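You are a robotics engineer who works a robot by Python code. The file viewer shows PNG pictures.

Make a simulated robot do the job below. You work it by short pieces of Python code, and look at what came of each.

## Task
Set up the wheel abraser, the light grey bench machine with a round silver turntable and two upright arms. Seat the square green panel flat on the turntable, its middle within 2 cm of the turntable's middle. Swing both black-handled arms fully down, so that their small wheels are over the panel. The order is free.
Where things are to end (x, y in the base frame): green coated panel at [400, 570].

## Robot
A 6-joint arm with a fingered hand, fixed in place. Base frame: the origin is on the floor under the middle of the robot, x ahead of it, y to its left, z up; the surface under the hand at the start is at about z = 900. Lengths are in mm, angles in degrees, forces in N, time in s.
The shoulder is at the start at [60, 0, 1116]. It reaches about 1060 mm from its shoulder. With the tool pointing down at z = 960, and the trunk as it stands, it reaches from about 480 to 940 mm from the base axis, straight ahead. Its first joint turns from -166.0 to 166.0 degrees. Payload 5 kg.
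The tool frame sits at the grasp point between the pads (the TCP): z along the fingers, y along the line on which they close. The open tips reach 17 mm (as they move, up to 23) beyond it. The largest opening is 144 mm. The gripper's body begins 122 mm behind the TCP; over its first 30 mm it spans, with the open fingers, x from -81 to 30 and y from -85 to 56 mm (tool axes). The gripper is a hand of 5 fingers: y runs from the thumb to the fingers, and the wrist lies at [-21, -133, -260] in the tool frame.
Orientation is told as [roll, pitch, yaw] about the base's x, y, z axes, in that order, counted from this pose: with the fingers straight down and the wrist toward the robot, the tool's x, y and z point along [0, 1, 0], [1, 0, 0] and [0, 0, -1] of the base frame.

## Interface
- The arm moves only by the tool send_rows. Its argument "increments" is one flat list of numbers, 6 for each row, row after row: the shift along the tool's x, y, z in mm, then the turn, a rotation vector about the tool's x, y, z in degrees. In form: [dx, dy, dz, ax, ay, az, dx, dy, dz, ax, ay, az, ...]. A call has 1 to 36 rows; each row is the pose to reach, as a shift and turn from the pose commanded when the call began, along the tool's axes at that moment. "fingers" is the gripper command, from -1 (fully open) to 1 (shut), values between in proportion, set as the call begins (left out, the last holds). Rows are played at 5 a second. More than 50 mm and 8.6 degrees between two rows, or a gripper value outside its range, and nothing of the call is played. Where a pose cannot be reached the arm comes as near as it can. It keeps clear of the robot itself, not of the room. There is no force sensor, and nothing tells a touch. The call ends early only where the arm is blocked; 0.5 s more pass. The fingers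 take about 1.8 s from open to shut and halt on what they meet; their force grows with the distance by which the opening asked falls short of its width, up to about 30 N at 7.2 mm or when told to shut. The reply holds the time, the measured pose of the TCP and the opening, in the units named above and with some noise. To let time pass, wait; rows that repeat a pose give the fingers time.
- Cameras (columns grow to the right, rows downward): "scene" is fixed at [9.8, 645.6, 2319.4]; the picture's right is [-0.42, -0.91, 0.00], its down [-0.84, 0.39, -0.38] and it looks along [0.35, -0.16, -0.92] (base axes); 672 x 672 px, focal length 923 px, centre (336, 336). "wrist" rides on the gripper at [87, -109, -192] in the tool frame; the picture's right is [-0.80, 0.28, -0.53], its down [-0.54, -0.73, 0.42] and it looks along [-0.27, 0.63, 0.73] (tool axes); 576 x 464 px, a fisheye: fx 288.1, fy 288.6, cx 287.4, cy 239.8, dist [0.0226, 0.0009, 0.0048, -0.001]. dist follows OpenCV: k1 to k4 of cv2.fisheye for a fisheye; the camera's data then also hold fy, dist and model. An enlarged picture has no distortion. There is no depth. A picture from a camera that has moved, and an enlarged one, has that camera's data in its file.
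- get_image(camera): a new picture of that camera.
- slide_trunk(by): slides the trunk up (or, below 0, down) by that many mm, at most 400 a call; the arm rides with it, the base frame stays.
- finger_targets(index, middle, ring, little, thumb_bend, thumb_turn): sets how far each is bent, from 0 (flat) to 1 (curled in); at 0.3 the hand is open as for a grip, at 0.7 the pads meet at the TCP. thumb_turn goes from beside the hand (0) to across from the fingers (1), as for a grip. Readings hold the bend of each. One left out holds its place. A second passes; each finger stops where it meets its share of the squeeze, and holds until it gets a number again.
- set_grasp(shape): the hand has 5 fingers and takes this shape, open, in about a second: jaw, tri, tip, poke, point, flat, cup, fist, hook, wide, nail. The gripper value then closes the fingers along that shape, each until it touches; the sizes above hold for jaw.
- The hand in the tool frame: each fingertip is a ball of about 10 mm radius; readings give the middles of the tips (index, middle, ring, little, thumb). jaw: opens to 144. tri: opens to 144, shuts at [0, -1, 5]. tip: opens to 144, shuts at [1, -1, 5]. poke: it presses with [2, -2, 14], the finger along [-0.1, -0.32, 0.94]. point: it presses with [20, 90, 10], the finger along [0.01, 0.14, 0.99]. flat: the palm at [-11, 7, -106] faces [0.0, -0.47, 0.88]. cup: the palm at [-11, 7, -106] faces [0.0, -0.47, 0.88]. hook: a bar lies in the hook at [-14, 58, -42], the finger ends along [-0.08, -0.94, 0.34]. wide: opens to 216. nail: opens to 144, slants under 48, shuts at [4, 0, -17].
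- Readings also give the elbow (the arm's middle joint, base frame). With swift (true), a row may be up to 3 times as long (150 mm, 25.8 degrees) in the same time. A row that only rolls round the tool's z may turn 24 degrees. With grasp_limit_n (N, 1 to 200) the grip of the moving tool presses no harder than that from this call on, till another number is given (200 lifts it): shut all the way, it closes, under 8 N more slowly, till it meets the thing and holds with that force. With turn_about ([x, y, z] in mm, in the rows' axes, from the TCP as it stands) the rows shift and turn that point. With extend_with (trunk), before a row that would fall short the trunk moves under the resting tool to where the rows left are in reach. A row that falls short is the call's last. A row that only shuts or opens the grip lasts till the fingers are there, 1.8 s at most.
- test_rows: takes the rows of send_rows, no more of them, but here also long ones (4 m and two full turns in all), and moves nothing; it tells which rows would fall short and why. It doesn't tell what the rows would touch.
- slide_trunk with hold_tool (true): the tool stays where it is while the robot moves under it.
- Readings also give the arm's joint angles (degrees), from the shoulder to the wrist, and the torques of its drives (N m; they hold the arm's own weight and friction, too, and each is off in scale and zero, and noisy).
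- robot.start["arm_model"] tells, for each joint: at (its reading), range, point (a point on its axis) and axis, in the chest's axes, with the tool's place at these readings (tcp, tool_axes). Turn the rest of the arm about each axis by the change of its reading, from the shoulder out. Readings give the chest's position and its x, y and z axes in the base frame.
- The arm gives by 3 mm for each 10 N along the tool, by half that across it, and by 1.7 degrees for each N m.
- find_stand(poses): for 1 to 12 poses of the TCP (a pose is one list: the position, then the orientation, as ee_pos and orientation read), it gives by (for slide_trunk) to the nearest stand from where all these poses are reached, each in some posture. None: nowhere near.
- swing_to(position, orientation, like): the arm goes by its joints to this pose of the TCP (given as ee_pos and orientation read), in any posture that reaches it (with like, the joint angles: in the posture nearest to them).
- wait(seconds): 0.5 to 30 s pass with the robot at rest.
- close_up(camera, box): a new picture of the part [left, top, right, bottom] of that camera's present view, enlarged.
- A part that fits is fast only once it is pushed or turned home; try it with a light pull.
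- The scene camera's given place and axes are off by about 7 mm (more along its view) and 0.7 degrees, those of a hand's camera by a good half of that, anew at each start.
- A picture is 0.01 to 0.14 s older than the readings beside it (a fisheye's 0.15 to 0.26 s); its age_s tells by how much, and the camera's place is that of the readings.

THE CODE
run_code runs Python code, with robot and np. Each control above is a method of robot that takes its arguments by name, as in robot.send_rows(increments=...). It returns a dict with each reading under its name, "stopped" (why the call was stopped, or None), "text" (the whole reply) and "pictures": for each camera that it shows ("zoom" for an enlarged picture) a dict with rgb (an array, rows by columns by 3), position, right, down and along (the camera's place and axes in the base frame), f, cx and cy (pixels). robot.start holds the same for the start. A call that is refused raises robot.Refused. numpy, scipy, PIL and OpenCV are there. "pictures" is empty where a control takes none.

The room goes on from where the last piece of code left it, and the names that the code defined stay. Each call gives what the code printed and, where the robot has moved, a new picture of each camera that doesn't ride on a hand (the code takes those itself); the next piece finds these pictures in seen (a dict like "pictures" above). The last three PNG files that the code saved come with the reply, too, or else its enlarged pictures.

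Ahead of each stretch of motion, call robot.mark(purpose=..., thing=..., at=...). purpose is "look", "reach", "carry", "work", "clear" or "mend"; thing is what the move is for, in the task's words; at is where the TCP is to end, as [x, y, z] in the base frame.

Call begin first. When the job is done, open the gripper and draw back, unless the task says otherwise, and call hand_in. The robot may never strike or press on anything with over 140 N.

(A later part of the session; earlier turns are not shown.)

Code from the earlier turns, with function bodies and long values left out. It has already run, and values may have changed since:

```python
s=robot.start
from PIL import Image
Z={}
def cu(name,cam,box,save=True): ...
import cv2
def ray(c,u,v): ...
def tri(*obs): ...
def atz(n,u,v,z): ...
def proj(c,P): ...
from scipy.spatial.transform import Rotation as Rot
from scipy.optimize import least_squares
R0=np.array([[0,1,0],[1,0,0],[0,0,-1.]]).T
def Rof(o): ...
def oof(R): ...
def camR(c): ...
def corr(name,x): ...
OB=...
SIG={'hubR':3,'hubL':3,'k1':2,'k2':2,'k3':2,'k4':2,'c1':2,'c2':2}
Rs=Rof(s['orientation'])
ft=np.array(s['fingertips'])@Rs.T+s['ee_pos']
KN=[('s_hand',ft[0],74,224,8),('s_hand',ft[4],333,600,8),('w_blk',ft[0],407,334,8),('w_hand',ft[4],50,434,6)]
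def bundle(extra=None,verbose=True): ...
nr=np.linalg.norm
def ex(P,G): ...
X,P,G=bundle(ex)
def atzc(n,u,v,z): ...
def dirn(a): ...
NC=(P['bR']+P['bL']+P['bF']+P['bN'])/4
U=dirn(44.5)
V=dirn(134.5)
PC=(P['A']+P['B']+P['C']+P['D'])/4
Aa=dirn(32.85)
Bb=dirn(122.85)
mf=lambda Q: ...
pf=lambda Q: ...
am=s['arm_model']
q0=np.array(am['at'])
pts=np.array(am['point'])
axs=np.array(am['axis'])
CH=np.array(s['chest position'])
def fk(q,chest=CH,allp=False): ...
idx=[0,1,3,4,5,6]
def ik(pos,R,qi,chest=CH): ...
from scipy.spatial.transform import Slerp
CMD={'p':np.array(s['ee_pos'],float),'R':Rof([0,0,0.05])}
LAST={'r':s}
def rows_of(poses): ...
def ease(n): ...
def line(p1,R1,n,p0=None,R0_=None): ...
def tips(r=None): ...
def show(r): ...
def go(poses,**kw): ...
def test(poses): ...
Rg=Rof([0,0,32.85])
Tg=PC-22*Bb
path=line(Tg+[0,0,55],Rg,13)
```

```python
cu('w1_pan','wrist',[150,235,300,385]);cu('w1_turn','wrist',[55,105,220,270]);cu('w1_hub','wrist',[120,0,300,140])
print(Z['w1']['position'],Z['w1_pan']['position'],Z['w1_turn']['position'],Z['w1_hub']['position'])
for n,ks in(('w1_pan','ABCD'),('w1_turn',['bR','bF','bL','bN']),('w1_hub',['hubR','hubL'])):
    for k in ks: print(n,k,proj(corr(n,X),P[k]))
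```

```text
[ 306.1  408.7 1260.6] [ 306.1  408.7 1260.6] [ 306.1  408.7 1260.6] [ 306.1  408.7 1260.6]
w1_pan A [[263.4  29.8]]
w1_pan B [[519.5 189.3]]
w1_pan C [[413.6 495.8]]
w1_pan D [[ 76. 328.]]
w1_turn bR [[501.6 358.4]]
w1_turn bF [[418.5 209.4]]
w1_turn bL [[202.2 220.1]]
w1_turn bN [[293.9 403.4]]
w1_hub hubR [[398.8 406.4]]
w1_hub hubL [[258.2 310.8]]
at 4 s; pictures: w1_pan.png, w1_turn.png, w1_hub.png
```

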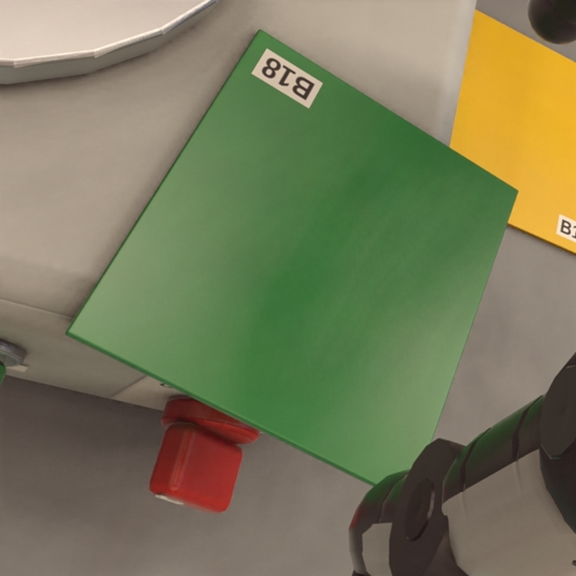

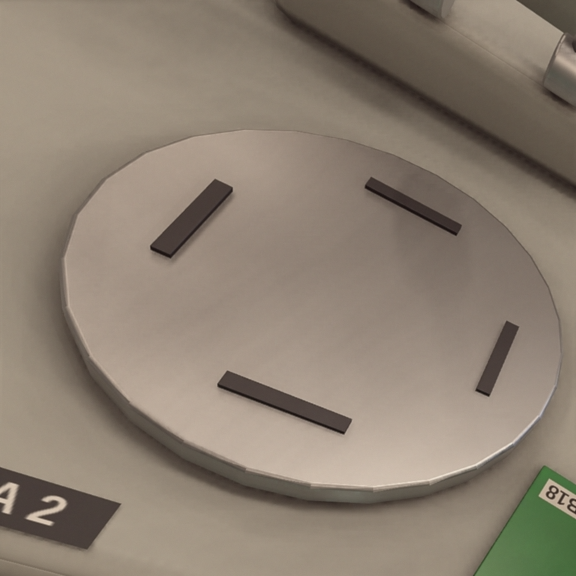

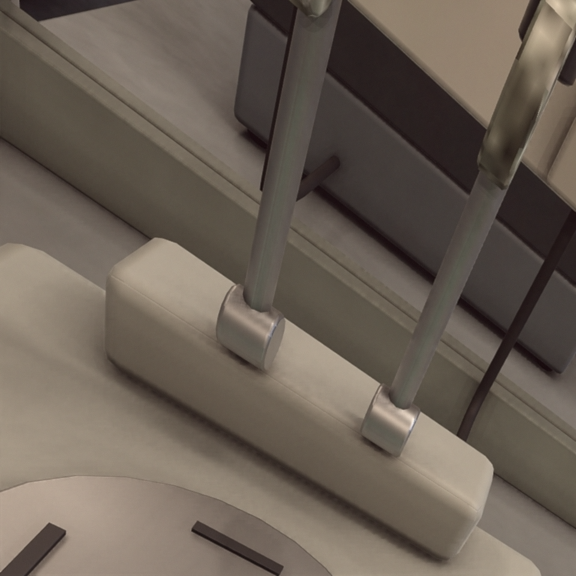

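```python
def add(n,vw,u,v,g=None):
    if n not in OB: OB[n]=(g,[])
    OB[n][1].append((vw,u,v))
add('A','w1_pan',260,29.5);add('B','w1_pan',518,190);add('D','w1_pan',67.5,331.5)
add('bR','w1_turn',497.5,357.5);add('bF','w1_turn',413.5,204.5);add('bL','w1_turn',192,216.5);add('bN','w1_turn',284.7,401)
add('l1','w1_turn',121,505);add('l2','w1_turn',90,549)
add('hubR','w1_hub',402,401);add('hubL','w1_hub',258,302)
def shot(n): return 's' if n[0]=='s' else ('w0' if n[1] in '_0' else n.split('_')[0])
SH={}
def corr(name,x,sh=None):
    sh=SH if sh is None else sh
    c=dict(Z[name]);d=np.array(x[:6] if name[0]=='s' else x[6:12])+sh.get(shot(name),0)
    R=camR(c);c['position']=np.array(c['position'])+R@d[:3];R=R@Rot.from_rotvec(np.radians(d[3:])).as_matrix()
    c['right'],c['down'],c['along']=R.T;return c
def bundle(extra=None,verbose=True):
    global SH
    names=list(OB);gs=sorted({g for g,_ in OB.values() if g});shots=sorted({shot(o[0]) for _,ob in OB.values() for o in ob}-{'s'})
    x0=list(X);P0={}
    for n in names:
        ob=OB[n][1];P0[n]=P[n] if n in P else (tri(*ob)[0] if len(ob)>1 else atz(*ob[0],1000));x0+=list(P0[n])
    x0+=[np.mean([P0[n][2] for n in names if OB[n][0]==g]) for g in gs];k0=len(x0);x0+=[0]*6*len(shots)
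    def unpack(x): return {n:x[12+3*i:15+3*i] for i,n in enumerate(names)},{g:x[12+3*len(names)+i] for i,g in enumerate(gs)},{h:x[k0+6*i:k0+6*i+6] for i,h in enumerate(shots)}
    def res(x):
        P_,G_,sh=unpack(x);r=list(x[:3]/[5,5,9])+list(x[3:6]/.5)+list(x[6:9]/3)+list(x[9:12]/.3);C={}
        for h in sh:r+=list(sh[h]/[.6,.6,.6,.12,.12,.12])
        for n in names:
            g,ob=OB[n]
            for vw,u,v in ob:
                if vw not in C:C[vw]=corr(vw,x,sh)
                r+=list((proj(C[vw],P_[n])[0]-[u,v])/SIG.get(n,1.))
            if g:r.append((P_[n][2]-G_[g])/.2)
        for vw,Q,u,v,sg in KN: r+=list((proj(corr(vw,x,sh),Q)[0]-[u,v])/sg)
        if extra:r+=extra(P_,G_)
        return np.array(r)
    o=least_squares(res,np.array(x0,float),loss='soft_l1',f_scale=2,x_scale='jac');P_,G_,SH=unpack(o.x)
    cov=np.linalg.pinv(o.jac.T@o.jac)
    print('cost',o.cost,'cam',np.round(o.x[:12],2).tolist());print({g:round(float(v),1) for g,v in G_.items()},{h:np.round(v,2).tolist() for h,v in SH.items()})
    if verbose:
        for i,n in enumerate(names):
            print(n,P_[n],np.sqrt(np.diag(cov))[12+3*i:15+3*i],[np.round(proj(corr(vw,o.x),P_[n])[0]-[u,v],1).tolist() for vw,u,v in OB[n][1]])
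        for vw,Q,u,v,sg in KN:print(vw,proj(corr(vw,o.x),Q)[0]-[u,v])
    return o.x[:12],P_,G_
X,P,G=bundle(ex)
def frames():
    global NC,PC,U,V,Aa,Bb,angN,angP
    NC=(P['bR']+P['bL']+P['bF']+P['bN'])/4;PC=(P['A']+P['B']+P['C']+P['D'])/4
    d=P['bF']-P['bN']+np.cross(P['bL']-P['bR'],[0,0,1]);angN=np.degrees(np.arctan2(d[1],d[0]))
    d=P['A']-P['D']+P['B']-P['C'];angP=np.degrees(np.arctan2(d[1],d[0]))
    U=dirn(angN);V=dirn(angN+90);Aa=dirn(angP);Bb=dirn(angP+90);print(NC,angN,PC,angP,nr(P['A']-P['B']))
frames()
print('side',[pf(atzc('w1_pan',u,v,988)) for u,v in((450,147),(476,10))])
def tric(*obs):
    A=np.zeros((3,3));b=np.zeros(3);rs=[]
    for n,u,v in obs:
        o,d=ray(corr(n,X),u,v);M=np.eye(3)-np.outer(d,d);A+=M;b+=M@o;rs.append((o,M))
    Q=np.linalg.solve(A,b);return Q,[round(float(nr(M@(Q-o))),1) for o,M in rs]
Q,e=tric(('w1_pan',197,462),('s_pan6',522,480),('w_pan6',331,414));print('knob',pf(Q),e)
print([pf(t) for t in tips()])
cu('w1_tips','wrist',[220,190,360,420]);
im=Z['w1_tips']['rgb'].copy();c=corr('w1_tips',X)
for t in tips():
    uv=proj(c,t)[0];rad=c['f']*10.5/((t-c['position'])@c['along']);cv2.circle(im,tuple(int(round(a)) for a in uv),int(round(rad)),(255,0,0),1)
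Image.fromarray(im).resize((1152,1152),Image.LANCZOS).save('w1_tips.png')
```

```text
cost 15.192175672079165 cam [-0.12, -1.44, 7.28, -0.61, -0.7, -0.4, 2.15, -1.75, 0.34, 0.04, 0.07, -0.16]
{'bar': 1021.0, 'blk': 1020.9, 'car': 1045.4, 'hub': 1081.1, 'pan': 1006.3, 'top': 1003.6, 'yel': 906.8} {'w0': [-0.07, -0.03, -0.23, 0.02, -0.02, -0.03], 'w1': [0.15, -0.03, 0.25, -0.02, 0.03, 0.0]}
A [ 446.9  482.3 1006.4] [1.9 1.5 2.9] [[-0.1, -0.6], [0.8, 0.4], [-0.8, -0.2]]
B [ 500.9  399.1 1006.3] [1.9 1.5 2.9] [[0.1, -0.1], [-0.3, -0.2], [-0.1, 0.1]]
C [ 417.7  345.2 1006.3] [1.7 1.4 2.9] [[-0.1, -0.4], [-0.4, 0.1]]
D [ 363.9  428.4 1006.4] [1.7 1.5 2.9] [[-0.3, -0.0], [-0.3, 1.0], [0.2, 0.1]]
bR [ 445.3  530.7 1021. ] [2.  1.6 2.9] [[0.9, -0.3], [-0.6, -0.2], [0.4, -0.9]]
bF [ 445.8  611.5 1021.1] [2.1 1.7 2.9] [[-0.3, 0.4], [0.2, -0.1], [0.2, 0.6]]
bL [ 365.5  611.7 1021. ] [2.  1.7 2.9] [[0.5, 0.4], [-0.4, 0.1], [0.8, -0.6]]
bN [ 364.7  531.7 1021.1] [1.9 1.6 2.9] [[-0.4, 0.9], [-0.1, 0.1], [0.8, 0.6]]
y1 [669.8 412.  906.8] [2.4 1.9 3.6] [[0.0, -0.4], [-0.5, 0.1]]
y2 [594.6 347.5 906.8] [2.2 1.8 3.6] [[-0.1, 0.2], [-0.1, 0.1]]
y3 [605.4 487.3 906.8] [2.3 1.9 3.6] [[-0.0, -0.5]]
y4 [530.1 423.  906.8] [2.1 1.7 3.6] [[0.4, 0.4]]
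l1 [ 314.8  518.5 1003.6] [1.8 1.6 2.9] [[0.4, 0.2], [0.1, -0.6], [-0.0, -0.2]]
l2 [ 304.   507.4 1003.6] [1.8 1.6 2.9] [[-0.4, -0.2], [0.7, -0.8], [-0.6, 0.3]]
bolt [768.1 260.9 911.5] [3.6 2.3 5.6] [[-0.1, 0.9], [1.2, -0.6]]
k1 [ 800.4   68.7 1020.9] [4.7 3.3 6.1] [[-0.2, -1.0], [-1.3, 1.3]]
k2 [ 790.    59.3 1020.9] [4.6 3.4 6.1] [[0.5, 0.6], [0.4, -1.3]]
k3 [ 709.2  162.1 1020.9] [4.1 2.7 6.1] [[-0.6, 0.1], [0.5, 0.6]]
k4 [ 698.2  151.6 1020.9] [4.  2.8 6.1] [[0.5, 0.5], [0.2, -1.0]]
c1 [ 858.   210.3 1045.4] [4.3 2.7 5.2] [[0.3, -0.0], [-0.2, -0.4]]
c2 [ 939.4  126.1 1045.4] [4.8 3.2 5.2] [[-0.2, -0.1], [0.0, 0.4]]
topR [ 529.6  644.2 1287.8] [2.2 1.7 2.5] [[0.0, 0.1], [0.1, -0.1]]
hubR [ 529.6  644.5 1081.1] [2.6 2.1 3. ] [[0.1, -3.3], [0.1, 1.1], [-3.4, -0.5]]
hubL [ 480.5  694.5 1081.1] [2.5 2.1 3. ] [[-0.3, -2.8], [-0.4, 0.3], [-2.5, 0.5]]
s_hand [-0.5  1.4]
s_hand [-0.4 -3.8]
w_blk [-2.3 -5.6]
w_hand [ 0.9 -1.9]
[ 405.3  571.4 1021. ] 44.5487024039427 [ 432.3  413.7 1006.3] 32.97860411675177 99.22117196869625
side [array([ 61.1, -27.8, 988. ]), array([119. , -16.2, 988. ])]
knob [-55.3  -3.9 962.4] [1.5, 1.2, 0.7]
[array([  72. ,  -14.8, 1062.2]), array([  72.2,  -40.3, 1063.4]), array([  72.8,  -62.3, 1068.4]), array([  72.5,  -85. , 1090.6]), array([ -69.2,  -22.8, 1062.6])]
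at 4 s; pictures: w1_tips.png
```

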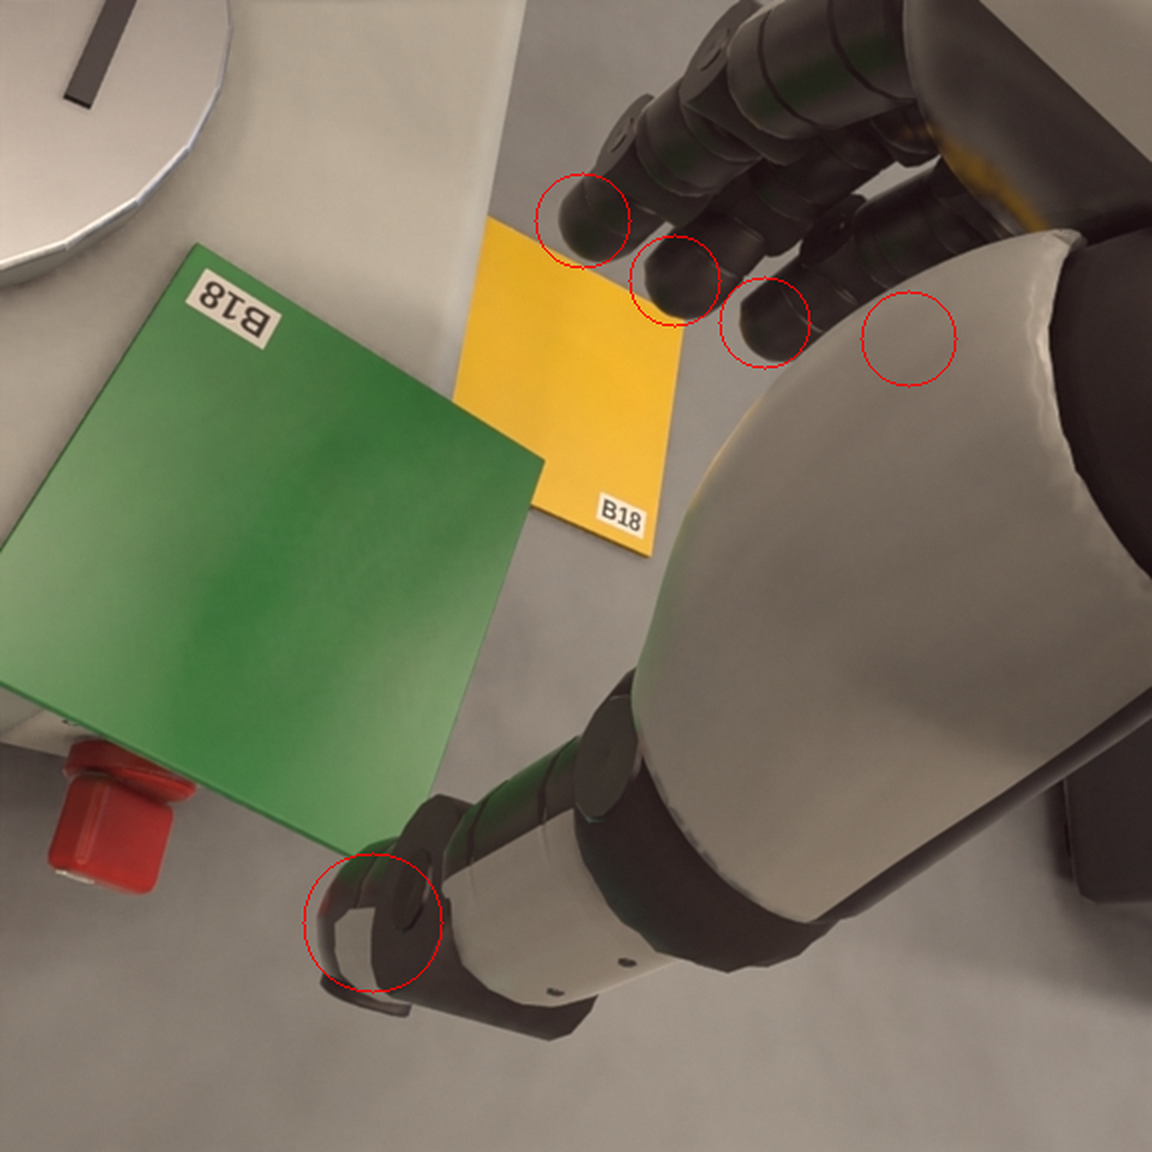

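```python
cu('w1_f','wrist',[280,205,360,285]);cu('w1_t','wrist',[225,350,305,430]);cu('s1_hand','scene',[315,240,455,380])
for n in('w1_f','w1_t','s1_hand'):
    c=corr(n,X);print(n,proj(c,tips()).tolist(),[round(c['f']/((t-c['position'])@c['along']),2) for t in tips()])
```

```text
w1_f [[84.90750742292911, 243.05030936280076], [232.8720330512479, 336.6368948566881], [373.48426851537664, 402.52841245438015], [603.4257138292118, 431.082912958207], [-249.9257896856306, 1358.7355049873802]] [np.float64(7.24), np.float64(7.08), np.float64(7.02), np.float64(7.28), np.float64(10.54)]
w1_t [[453.6535958340602, -618.6623704119705], [565.6356560326983, -547.8344567207735], [672.0533784532911, -497.96663969590566], [846.0769605379389, -476.3561098693592], [200.24608295826454, 225.70709050190544]] [np.float64(5.48), np.float64(5.36), np.float64(5.31), np.float64(5.51), np.float64(7.98)]
s1_hand [[85.15082242939201, 387.25521221433075], [129.169625375368, 320.88094801212196], [165.9882953475821, 258.4687768501136], [207.01567098125474, 171.3760753445348], [495.17598596819533, 598.5394909219215]] [np.float64(3.26), np.float64(3.25), np.float64(3.24), np.float64(3.27), np.float64(3.33)]
at 4 s; pictures: w1_f.png, w1_t.png, s1_hand.png
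```

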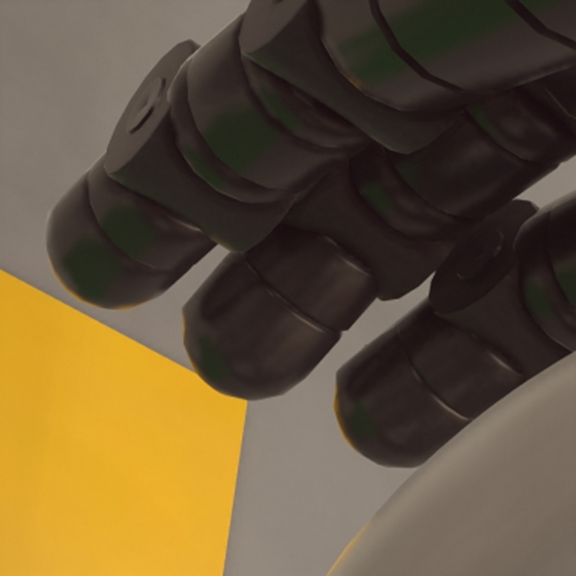

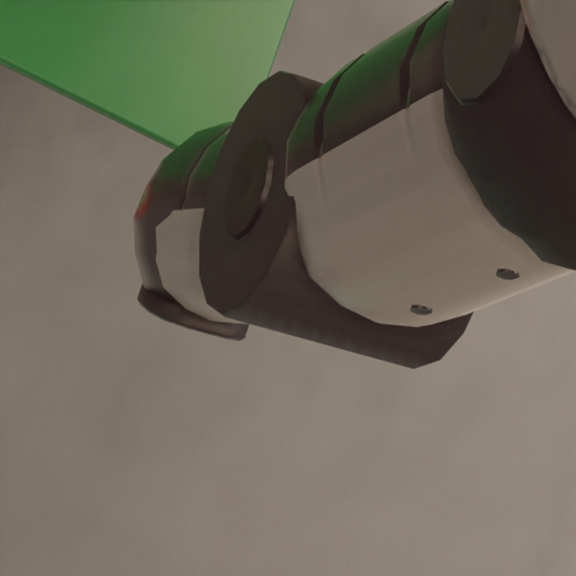

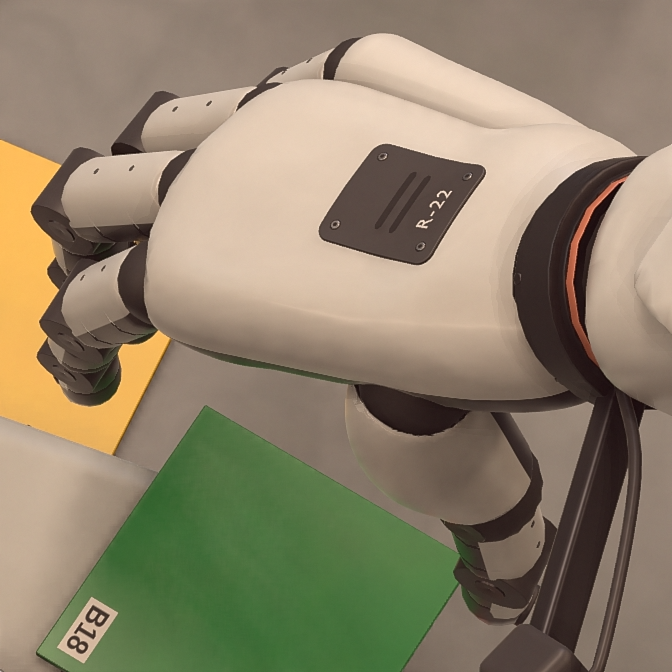

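```python
T1=tips();r_h=LAST['r']
KN=KN[:4]+[('w1_f',T1[0],113,243,9),('w1_f',T1[1],249,334,9),('w1_f',T1[2],399,402,9),('w1_t',T1[4],217,218,14),('s1_hand',T1[0],92,376,6),('s1_hand',T1[4],496,592,6)]
X,P,G=bundle(ex,False);frames()
def ex2(P,G): return ex(P,G)+[(nr(P['A']-P['B'])-99.9)/.3,(G['yel']-903)/3]
X,P,G=bundle(ex2,False);frames()
for vw,Q,u,v,sg in KN:print(vw,proj(corr(vw,X),Q)[0]-[u,v])
print([pf(t) for t in T1])
Tg=PC-22.5*Bb;Tg[2]=1012
robot.mark(purpose='reach',thing='green coated panel',at=[float(v) for v in Tg])
r=robot.finger_targets(index=0.17,middle=0.385,thumb_bend=0.385);show(r);print([pf(t) for t in tips()])
```

```text
cost 18.064460797079764 cam [0.02, -1.48, 5.7, -0.71, -0.73, -0.56, 0.72, -1.51, 0.69, 0.05, -0.07, -0.28]
{'bar': 1018.8, 'blk': 1018.0, 'car': 1042.3, 'hub': 1078.8, 'pan': 1004.0, 'top': 1001.5, 'yel': 903.8} {'w0': [0.23, -0.02, -0.29, 0.02, 0.01, -0.05], 'w1': [-0.2, -0.03, 0.32, -0.01, -0.02, 0.01]}
[ 403.5  572.8 1018.8] 44.697181052788864 [ 431.   414.8 1004. ] 33.14644549596587 99.41085117130032
cost 18.563864712761784 cam [0.01, -1.37, 4.13, -0.7, -0.74, -0.56, 0.8, -1.52, 0.77, 0.05, -0.07, -0.28]
{'bar': 1018.1, 'blk': 1017.2, 'car': 1041.6, 'hub': 1078.2, 'pan': 1003.2, 'top': 1000.8, 'yel': 902.8} {'w0': [0.32, -0.04, -0.41, 0.03, 0.02, -0.05], 'w1': [-0.29, -0.01, 0.45, -0.02, -0.03, 0.01]}
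[ 403.8  573.1 1018.1] 44.69475815118869 [ 431.3  414.9 1003.2] 33.13994076034446 99.70677849940927
s_hand [ 1.9 -1.1]
s_hand [ 0.1 -6.4]
w_blk [ 3.8 -6.2]
w_hand [ 3.2 -2.2]
w1_f [-8.  -1.8]
w1_f [3.9 1.4]
w1_f [-5.3 -0.2]
w1_t [0.6 7.5]
s1_hand [-3.7  3.7]
s1_hand [ 0.7 -0.4]
[array([  72.2,  -16.5, 1062.2]), array([  72.4,  -42. , 1063.4]), array([  72.8,  -64. , 1068.4]), array([  72.5,  -86.7, 1090.6]), array([ -69.1,  -24.1, 1062.6])]
stopped None
clock 4.9
ee_pos [447.0, 395.3, 1067.7]
orientation [-0.1, -0.4, 32.9]
finger_gap 161.0
bend [0.18, 0.38, 0.37, 0.37, 0.38, 0.98]
fingertips [[10.6, 106.3, -6.9], [-15.8, 68.4, 5.0], [-38.7, 70.7, 0.0], [-61.5, 70.6, -22.2], [-0.1, -68.6, 3.6]]
joint angles [-46.8, -1.7, 0.0, 117.3, -26.1, 33.7, 17.8]
joint torques [0.08, -20.59, 0.19, -16.18, -0.46, -1.98, 0.12]
cmd [ 447.1  396.1 1070. ] [ 0.   0.  32.9]
[array([ 108.7,  -14.8, 1075.3]), array([  70.8,  -41.1, 1063.2]), array([  73. ,  -64. , 1068.3]), array([  72.6,  -86.7, 1090.5]), array([ -66.1,  -24.8, 1063.6])]
at 5 s; pictures: scene
```

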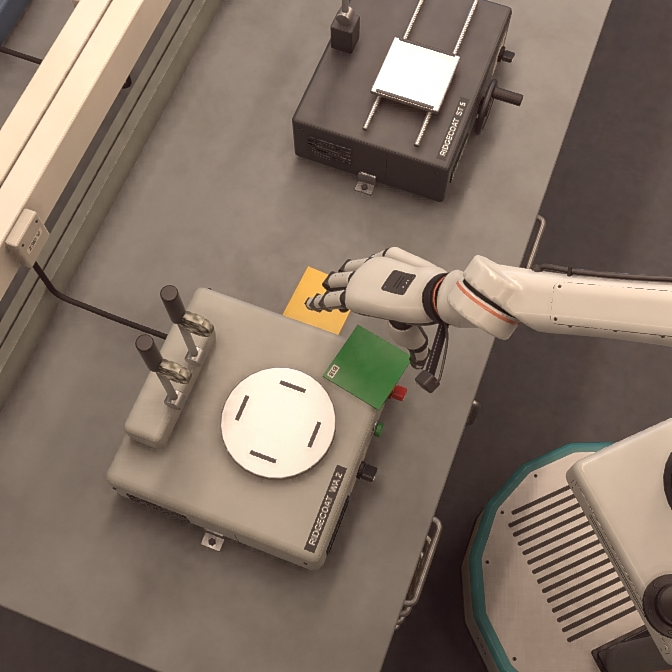

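```python
tp=tips();dz=1004.5-(tp[1][2]+tp[4][2])/2
d=-(pf(tp[1])[0]+pf(tp[4])[0])/2*Aa+(-39-pf(tp[1])[1])*Bb+[0,0,dz];print(d)
Rg=Rof([0,0,33.1])
r=go(line(CMD['p']+d,Rg,6));print([pf(t) for t in tips()])
Z['w2']=robot.get_image(camera='wrist')['pictures']['wrist']
cu('w2_pan','wrist',[150,205,380,435]);cu('w2_f','wrist',[270,205,360,295]);cu('s2_hand','scene',[305,275,445,415])
for n in('w2_pan','w2_f','s2_hand'):
    c=corr(n,X);print(n,'tips',proj(c,tips()).round(1).tolist(),'corners',proj(c,[P[k] for k in 'ABCD']).round(1).tolist())
```

```text
[ -3.1   0.4 -58.9]
stopped None
clock 6.4
ee_pos [445.4, 396.5, 1010.9]
orientation [-0.2, 0.0, 33.0]
finger_gap 163.4
bend [0.16, 0.38, 0.37, 0.37, 0.4, 0.98]
fingertips [[10.4, 108.7, -8.4], [-15.8, 68.4, 5.0], [-38.7, 70.7, 0.0], [-61.5, 70.6, -22.2], [-0.1, -68.6, 3.6]]
joint angles [-47.2, 2.3, 0.0, 121.5, -30.2, 25.0, 27.4]
joint torques [0.05, -22.4, 0.46, -15.19, -0.5, -1.93, 0.14]
cmd [ 444.   396.6 1011.1] [ 0.   0.  33.1]
[array([ 110.5,  -12.9, 1019.3]), array([  70.1,  -39.1, 1006. ]), array([  72.4,  -62. , 1011. ]), array([  72.2,  -84.7, 1033.3]), array([ -66.8,  -23. , 1007.3])]
w2_pan tips [[401.8, 3.0], [407.6, 100.9], [450.1, 118.1], [516.3, 126.2], [280.8, 383.8]] corners [[234.5, 28.7], [411.8, 147.4], [352.4, 364.2], [107.7, 236.9]]
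w2_f tips [[268.1, -7.1], [286.1, 298.2], [418.7, 351.8], [625.0, 377.1], [-109.1, 1179.7]] corners [[-253.3, 73.2], [299.5, 443.1], [114.1, 1118.7], [-648.6, 722.1]]
s2_hand tips [[30.2, 213.3], [181.7, 228.3], [214.1, 163.2], [253.1, 80.1], [523.7, 483.6]] corners [[84.2, 484.4], [253.4, 236.9], [519.9, 393.3], [354.1, 647.2]]
at 6 s; pictures: scene, w2_pan.png, w2_f.png, s2_hand.png
```

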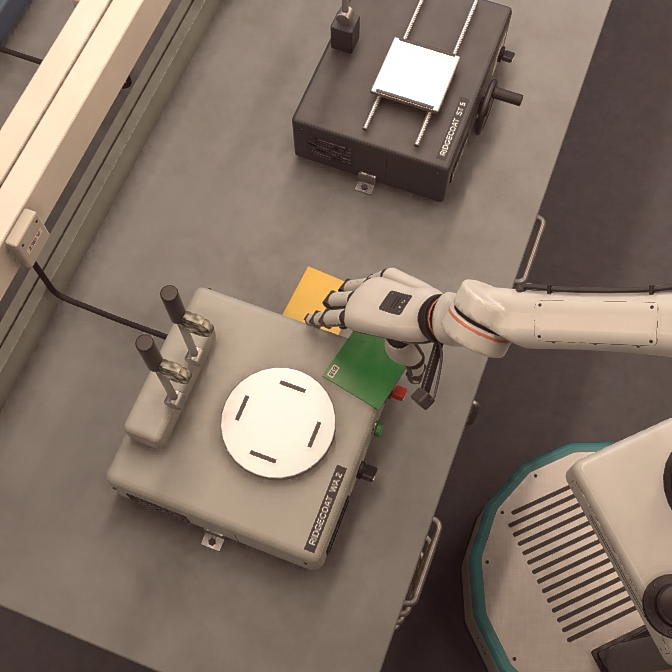

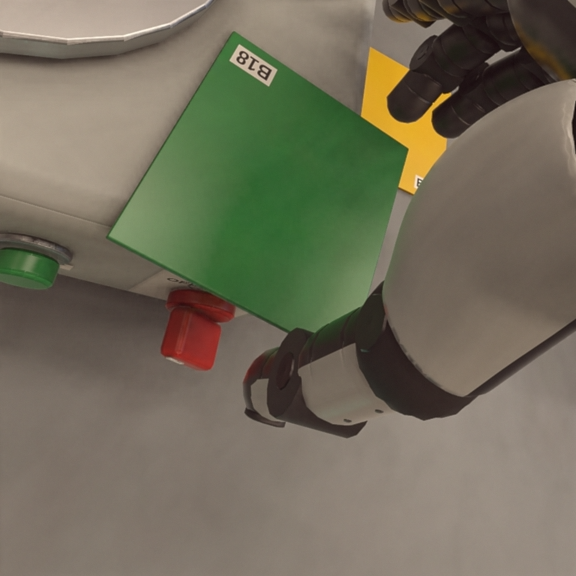

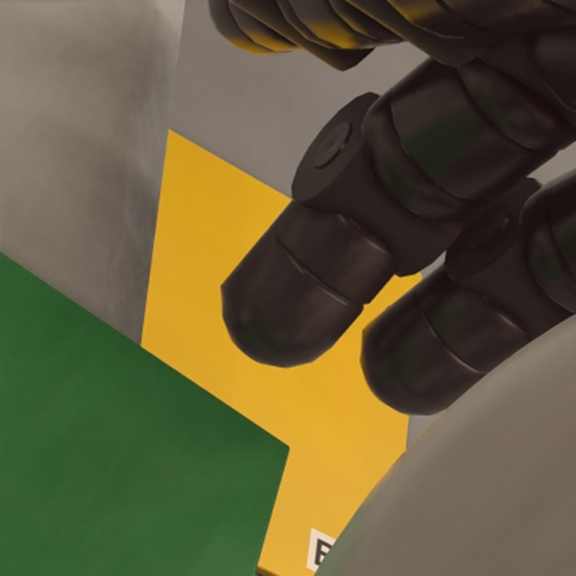

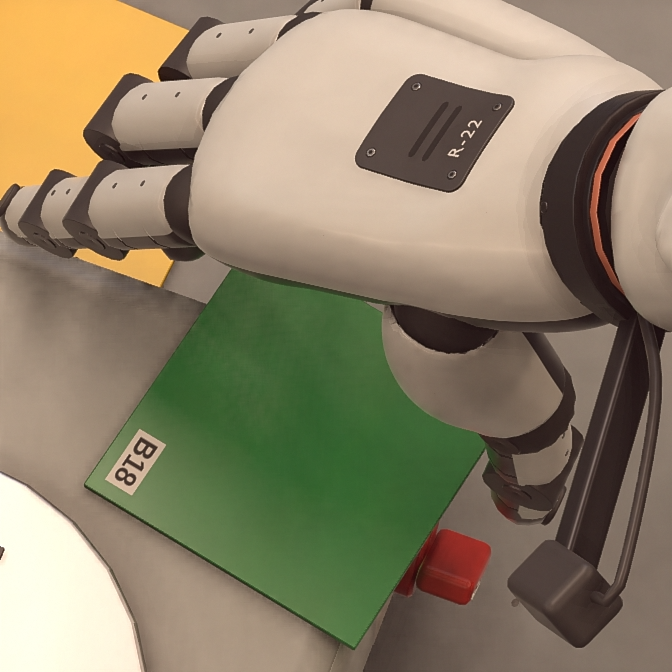

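```python
add('A','w2_pan',234,31.5);add('B','w2_f',290,446.5);add('D','w2_pan',107,236);add('y3','w2_f',169,129)
T2=tips()
KN+= [('w2_f',T2[1],283,305,9),('w2_f',T2[2],421,354,9)]
X,P,G=bundle(ex,False);frames()
X,P,G=bundle(ex2,False);frames()
print([pf(t) for t in T2])
```

```text
cost 189.4256506355918 cam [-1.83, 3.22, 0.98, -0.51, -0.68, -0.53, 1.89, 0.59, -0.13, 0.39, -0.22, -0.2]
{'bar': 1016.9, 'blk': 1016.1, 'car': 1041.6, 'hub': 1077.9, 'pan': 1001.7, 'top': 998.8, 'yel': 903.6} {'w0': [-0.05, -0.15, -0.48, -0.14, 0.22, -0.01], 'w1': [-0.79, -0.28, 2.23, -0.04, -0.03, 0.06], 'w2': [1.03, 0.48, -0.72, 0.44, -0.23, -0.08]}
[ 404.3  573.7 1016.9] 44.7027083713672 [ 432.   415.1 1001.7] 33.27635585685569 99.51046191138252
cost 189.72243289413046 cam [-1.87, 3.34, -0.31, -0.5, -0.69, -0.52, 1.96, 0.55, -0.15, 0.38, -0.22, -0.2]
{'bar': 1016.4, 'blk': 1015.5, 'car': 1041.1, 'hub': 1077.5, 'pan': 1001.1, 'top': 998.3, 'yel': 902.9} {'w0': [0.01, -0.16, -0.56, -0.13, 0.23, -0.01], 'w1': [-0.86, -0.27, 2.41, -0.05, -0.03, 0.05], 'w2': [0.99, 0.48, -0.65, 0.43, -0.24, -0.08]}
[ 404.5  574.  1016.4] 44.69808727333808 [ 432.3  415.1 1001.1] 33.26209305630895 99.7580248674423
[array([ 109.5,  -12.8, 1019.3]), array([  69.1,  -38.8, 1006. ]), array([  71.3,  -61.7, 1011. ]), array([  71.1,  -84.5, 1033.3]), array([ -67.9,  -22.5, 1007.3])]
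at 6 s; pictures: none, as the robot has not moved
```

```python
OB['y3'][1].pop()
X,P,G=bundle(ex,False);frames()
X,P,G=bundle(ex2,False);frames()
print([pf(t) for t in T2])
for k in 'ABD':print([np.round(proj(corr(vw,X),P[k])[0]-[u,v],1).tolist() for vw,u,v in OB[k][1]])
for vw,Q,u,v,sg in KN:print(vw,proj(corr(vw,X),Q)[0]-[u,v])
```

```text
cost 22.558877425729452 cam [-0.08, -0.52, 2.81, -0.67, -0.75, -0.52, 0.68, -1.68, 0.48, 0.06, -0.02, -0.3]
{'bar': 1017.0, 'blk': 1017.1, 'car': 1041.3, 'hub': 1077.3, 'pan': 1001.8, 'top': 999.6, 'yel': 901.5} {'w0': [0.27, -0.05, -0.27, 0.02, 0.0, -0.03], 'w1': [-0.51, 0.07, 1.18, -0.06, -0.05, 0.04], 'w2': [0.24, -0.09, -0.63, 0.05, 0.05, -0.05]}
[ 404.2  573.6 1017. ] 44.66945540713018 [ 431.8  415.1 1001.8] 33.09485858979505 99.72311417577691
cost 22.752831911107286 cam [-0.31, -0.24, 2.33, -0.66, -0.75, -0.53, 0.72, -1.68, 0.27, 0.06, -0.02, -0.31]
{'bar': 1017.1, 'blk': 1017.4, 'car': 1041.6, 'hub': 1077.4, 'pan': 1001.8, 'top': 999.6, 'yel': 901.8} {'w0': [0.3, -0.04, -0.3, 0.02, 0.01, -0.03], 'w1': [-0.53, 0.07, 1.22, -0.06, -0.05, 0.04], 'w2': [0.23, -0.09, -0.62, 0.04, 0.04, -0.05]}
[ 404.1  573.7 1017.1] 44.67740502020626 [ 431.8  415.1 1001.8] 33.10234334503065 99.80574364889299
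[array([ 110. ,  -12.8, 1019.3]), array([  69.6,  -38.9, 1006. ]), array([  71.9,  -61.8, 1011. ]), array([  71.8,  -84.6, 1033.3]), array([ -67.3,  -23. , 1007.3])]
[[-0.1, -0.7], [1.2, 0.4], [-1.0, 0.1], [-0.7, -0.9]]
[[0.1, -0.1], [-0.2, -0.0], [-0.8, 0.1], [0.5, -0.1]]
[[-0.5, -0.0], [0.1, 1.0], [0.2, -0.4], [-0.2, 0.8]]
s_hand [ 1.9 -1. ]
s_hand [-0.1 -7.3]
w_blk [ 3.4 -5.4]
w_hand [ 3.2 -2.3]
w1_f [-6.3 -1.8]
w1_f [5.6 1.4]
w1_f [-3.5 -0.1]
w1_t [2.3 8.8]
s1_hand [-2.3  3.4]
s1_hand [ 1.7 -1.2]
w2_f [-1.5 -3.4]
w2_f [-7.5  1.2]
at 6 s; pictures: none, as the robot has not moved
```

```python
r=go(line(CMD['p']-1.0*Aa+[0,0,-3.2],Rg,2));print([pf(t) for t in tips()])
r=robot.finger_targets(middle=0.47,thumb_bend=0.47);show(r);print([pf(t) for t in tips()]);print(r['text'][:600])
Z['w3']=robot.get_image(camera='wrist')['pictures']['wrist']
cu('w3_pan','wrist',[150,205,380,435]);cu('w3_f','wrist',[270,205,360,295])
for n in('w3_pan','w3_f'):
    c=corr(n,X);print(n,'tips',proj(c,tips()).round(1).tolist(),'corners',proj(c,[P[k] for k in 'ABCD']).round(1).tolist())
```

```text
stopped None
clock 7.0
ee_pos [444.6, 395.5, 1007.8]
orientation [-0.2, 0.0, 33.0]
finger_gap 163.4
bend [0.16, 0.38, 0.37, 0.37, 0.4, 0.98]
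fingertips [[10.4, 108.7, -8.4], [-15.8, 68.4, 5.0], [-38.7, 70.7, 0.0], [-61.5, 70.6, -22.2], [-0.1, -68.6, 3.6]]
joint angles [-47.1, 2.6, 0.0, 121.8, -30.6, 24.5, 28.0]
joint torques [-0.52, -21.9, -0.13, -15.35, -0.55, -1.92, 0.12]
cmd [ 443.1  396.  1007.9] [ 0.   0.  33.1]
[array([ 108.8,  -13.2, 1016.2]), array([  68.4,  -39.3, 1002.9]), array([  70.7,  -62.2, 1007.9]), array([  70.5,  -85. , 1030.2]), array([ -68.5,  -23.4, 1004.2])]
stopped None
clock 8.2
ee_pos [444.3, 395.5, 1008.3]
orientation [-0.1, 0.0, 33.0]
finger_gap 150.5
bend [0.16, 0.44, 0.37, 0.37, 0.44, 0.96]
fingertips [[10.4, 108.7, -8.4], [-15.9, 57.4, 6.6], [-38.7, 70.7, 0.0], [-61.5, 70.6, -22.2], [7.2, -56.4, 6.4]]
joint angles [-47.1, 2.6, 0.0, 121.7, -30.3, 24.5, 27.7]
joint torques [-0.14, -20.4, 0.15, -14.88, -0.4, -1.95, 0.24]
cmd [ 443.1  396.  1007.9] [ 0.   0.  33.1]
[array([ 108.5,  -13. , 1016.7]), array([  57.2,  -39.3, 1001.7]), array([  70.4,  -62.1, 1008.4]), array([  70.3,  -84.8, 1030.6]), array([ -56.6,  -16. , 1001.9])]
clock: 8.2
ee_pos: [444.3, 395.5, 1008.3]
orientation: [-0.1, 0.0, 33.0]
finger_gap: 150.5
shape: fingers
bend: [0.16, 0.44, 0.37, 0.37, 0.44, 0.96]
fingertips: [[10.4, 108.7, -8.4], [-15.9, 57.4, 6.6], [-38.7, 70.7, 0.0], [-61.5, 70.6, -22.2], [7.2, -56.4, 6.4]]
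joint angles: [-47.1, 2.6, 0.0, 121.7, -30.3, 24.5, 27.7]
joint torques: [-0.14, -20.4, 0.15, -14.88, -0.4, -1.95, 0.24]
elbow: [96.0, 45.2, 1470.4]
trunk travel left (down, up): [-525.0, 65.0]
chest position: [-0.4, 0.4, 1116.1]
chest axes: [[1.0, 0.0, -0.0003], [0.0, 1.0, -0.0012], [0.0003, 0.0012, 1.0]]
w3_pan tips [[404.9, 3.6], [403.6, 120.0], [453.0, 118.6], [519.1, 126.9], [276.9, 338.0]] corners [[241.1, 24.4], [417.3, 143.5], [359.3, 358.7], [116.1, 230.4]]
w3_f tips [[277.7, -5.2], [273.7, 357.5], [427.6, 353.4], [633.8, 379.0], [-121.3, 1037.0]] corners [[-232.7, 59.6], [316.3, 430.7], [135.6, 1101.5], [-622.4, 701.6]]
at 8 s; pictures: scene, w3_pan.png, w3_f.png
```

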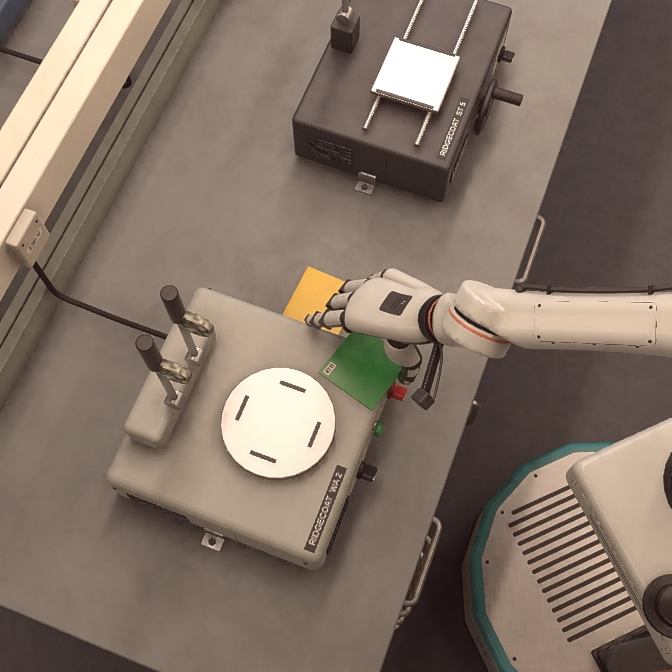

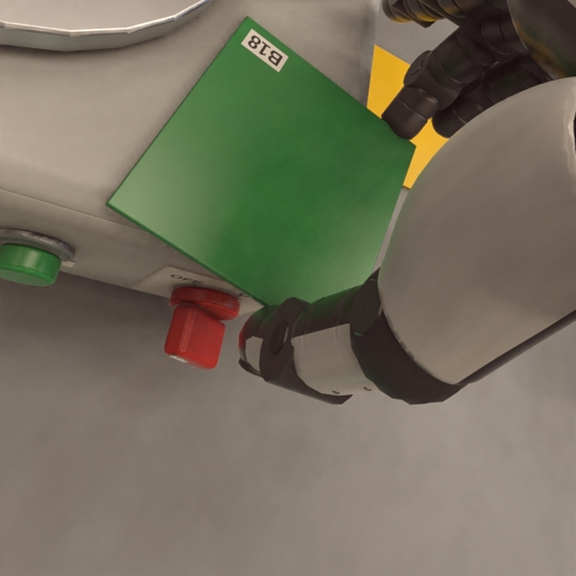

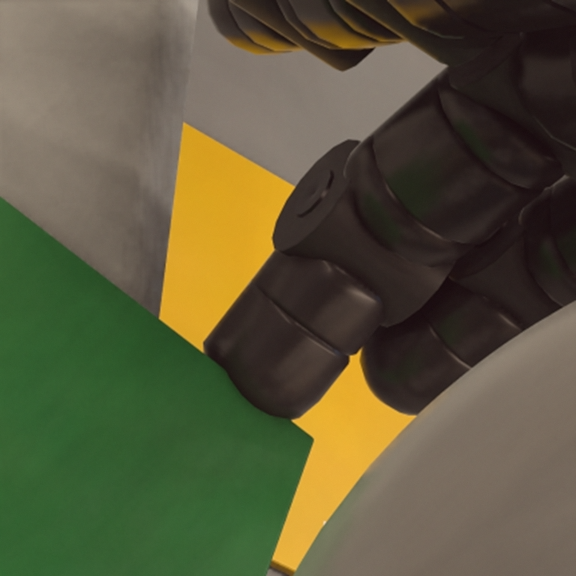

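```python
cu('s3_pan','scene',[305,305,425,425]);cu('w3_t','wrist',[215,300,305,390]);cu('w3_l','wrist',[165,215,275,345])
```

```text
at 8 s; pictures: s3_pan.png, w3_t.png, w3_l.png
```

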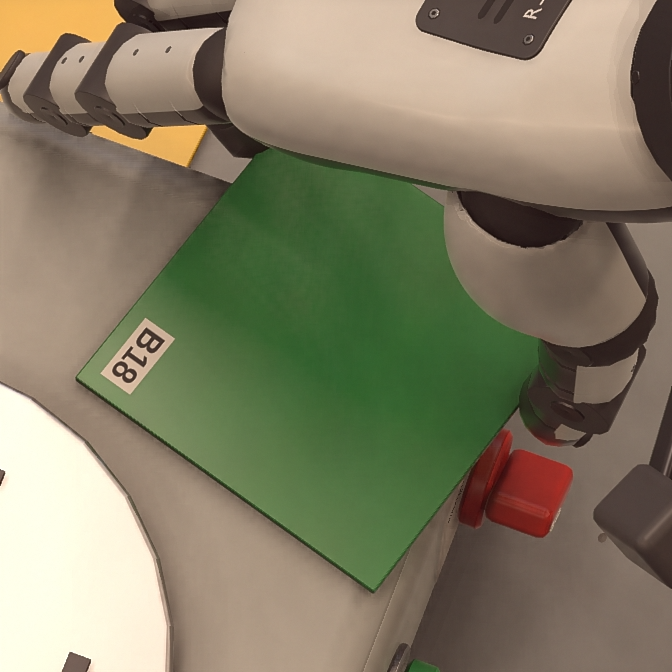

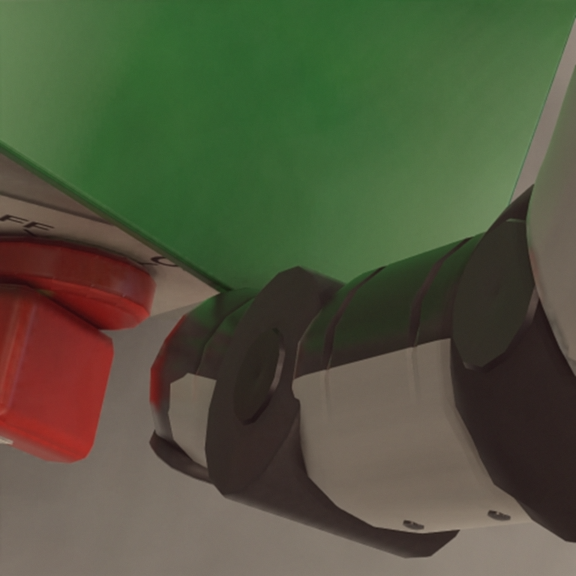

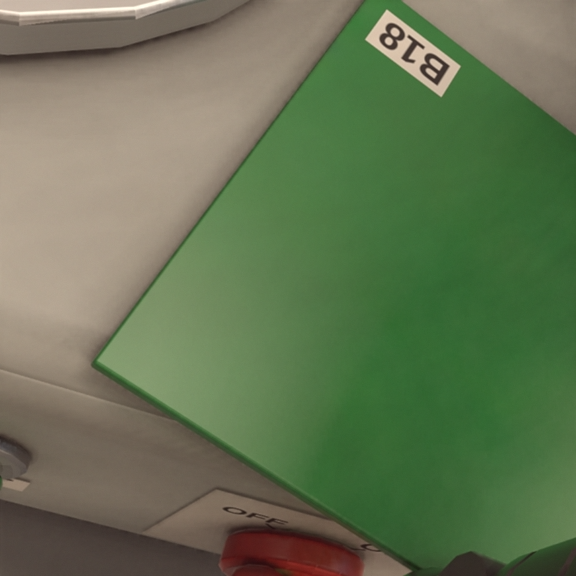

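```python
h=49.9
LOC={'A':[h,h,0],'B':[h,-h,0],'C':[-h,-h,0],'D':[-h,h,0]}
def panel_fit(obs,x0,edges=()):
    def res(x):
        R=Rot.from_euler('xyz',x[3:],degrees=True).as_matrix();r=[]
        for k,vw,u,v in obs:r+=list(proj(corr(vw,X),R@LOC[k]+x[:3])[0]-[u,v])
        for k,vw,u,v in edges:
            a,b=proj(corr(vw,X),[R@LOC[k[0]]+x[:3],R@LOC[k[1]]+x[:3]]);t=(b-a)/nr(b-a);r.append(t[0]*(v-a[1])-t[1]*(u-a[0]))
        return r
    o=least_squares(res,np.array(x0,float));print('panel',np.round(o.x,1),'res',np.round(o.fun,1));return o.x[:3],Rot.from_euler('xyz',o.x[3:],degrees=True).as_matrix()
pp,pR=panel_fit([('A','w3_pan',248,16),('B','w3_f',314,439),('D','w3_l',94,362),('A','s3_pan',76.5,377),('D','s3_pan',374,589)],[*PC,0,0,27],[('BC','w3_t',576,20),('BC','w3_t',511,200),('CD','w3_l',420,565)])
print('tips in panel frame',(tips()-pp)@pR)
print('corners',[pR@LOC[k]+pp for k in 'ABCD'])
```

```text
panel [ 433.4  419.3 1000.2   -0.1   -0.2   28.6] res [ 1.2  0.7  1.9  0.1  4.9 -2.4  1.7  3.8  1.8  5.3 -0.9 -1.3  0.7]
tips in panel frame [[105.8  -7.5  16.1]
 [ 56.7 -37.6   1.2]
 [ 71.7 -59.3   7.8]
 [ 73.4 -82.1  30. ]
 [-58.6 -23.3   1.8]]
corners [array([ 453.3,  487. , 1000.3]), array([ 501.1,  399.4, 1000.5]), array([ 413.4,  351.6, 1000.2]), array([ 365.7,  439.2, 1000. ])]
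at 8 s; pictures: none, as the robot has not moved
```

```python
robot.mark(purpose='carry',thing='green coated panel',at=[float(v) for v in NC-25*V+[0,0,12]])
r=go(line(CMD['p']+[0,0,12],Rg,3))
Z['w4']=robot.get_image(camera='wrist')['pictures']['wrist']
cu('w4_pan','wrist',[150,205,380,435]);cu('s4_pan','scene',[305,305,425,425])
```

```text
stopped None
clock 9.2
ee_pos [444.0, 395.7, 1019.8]
orientation [-0.2, -0.1, 33.0]
finger_gap 149.8
bend [0.16, 0.43, 0.37, 0.37, 0.44, 0.96]
fingertips [[10.4, 108.7, -8.4], [-15.9, 57.4, 6.6], [-38.7, 70.7, 0.0], [-61.5, 70.6, -22.2], [8.4, -56.2, 5.5]]
joint angles [-47.0, 1.4, 0.0, 121.2, -29.2, 26.2, 25.5]
joint torques [0.27, -21.82, 0.36, -16.24, -0.36, -2.01, 0.17]
cmd [ 443.1  396.  1019.9] [ 0.   0.  33.1]
at 9 s; pictures: scene, w4_pan.png, s4_pan.png
```

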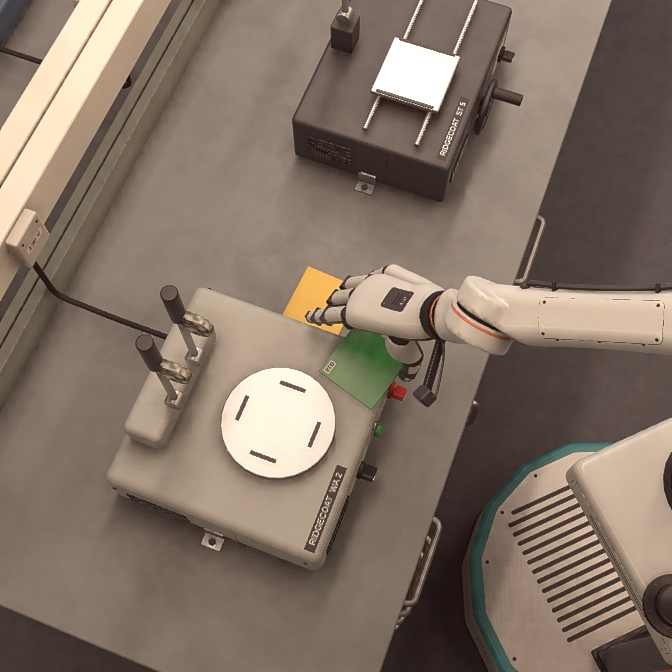

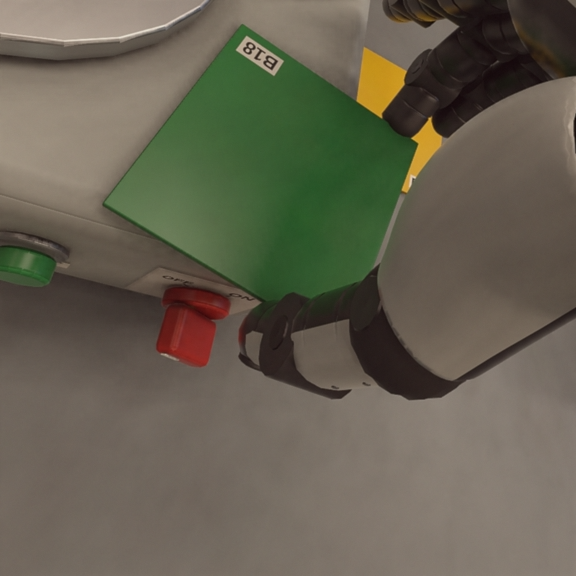

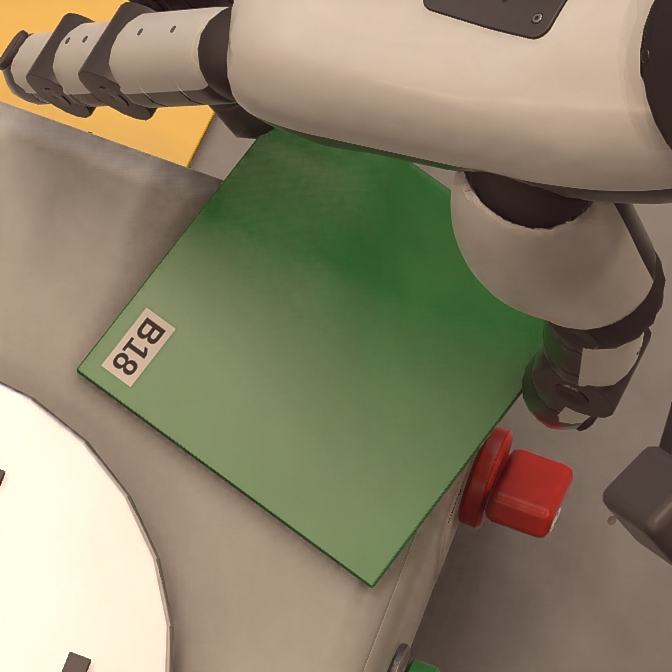

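```python
pp,pR=panel_fit([('A','w4_pan',242,24),('B','w4_pan',417.5,144),('D','w4_pan',103.5,204),('A','s4_pan',78.5,369),('D','s4_pan',372,584)],[*PC,0,0,27],[('CD','w4_pan',260,299)])
print('tips in panel frame',(tips()-pp)@pR)
print('corners',[pR@LOC[k]+pp for k in 'ABCD'])
```

```text
panel [ 435.   418.8 1010.1   -6.9   -0.1   28. ] res [-1.8  1.2 -0.6 -0.8 -2.6 -0.4 -1.1 -2.4  1.3 -1.2  0.2]
tips in panel frame [[104.4  -7.   17.4]
 [ 55.6 -35.7  -1.1]
 [ 70.8 -57.8   2.9]
 [ 72.7 -83.   22.3]
 [-59.7 -21.5   1.6]]
corners [array([ 455.8,  486. , 1004.1]), array([ 502.3,  398.6, 1016.2]), array([ 414.3,  351.6, 1016. ]), array([ 367.7,  439.1, 1004. ])]
at 9 s; pictures: none, as the robot has not moved
```

```python
r=robot.finger_targets(index=0.47);show(r)
Z['w5']=robot.get_image(camera='wrist')['pictures']['wrist']
cu('w5_pan','wrist',[150,205,380,435]);cu('w5_f','wrist',[260,205,350,295]);cu('s5_pan','scene',[305,305,425,425])
```

```text
stopped None
clock 10.4
ee_pos [443.9, 395.8, 1019.9]
orientation [-0.2, -0.1, 33.0]
finger_gap 113.5
bend [0.32, 0.47, 0.37, 0.37, 0.46, 0.98]
fingertips [[10.1, 75.0, 6.9], [-16.0, 51.2, 5.4], [-38.7, 70.7, 0.0], [-61.5, 70.6, -22.2], [3.8, -52.8, 3.9]]
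joint angles [-47.0, 1.4, 0.0, 121.2, -29.2, 26.3, 25.5]
joint torques [-0.31, -21.53, 0.57, -15.16, -0.45, -1.89, 0.13]
cmd [ 443.1  396.  1019.9] [ 0.   0.  33.1]
at 10 s; pictures: scene, w5_pan.png, w5_f.png, s5_pan.png
```

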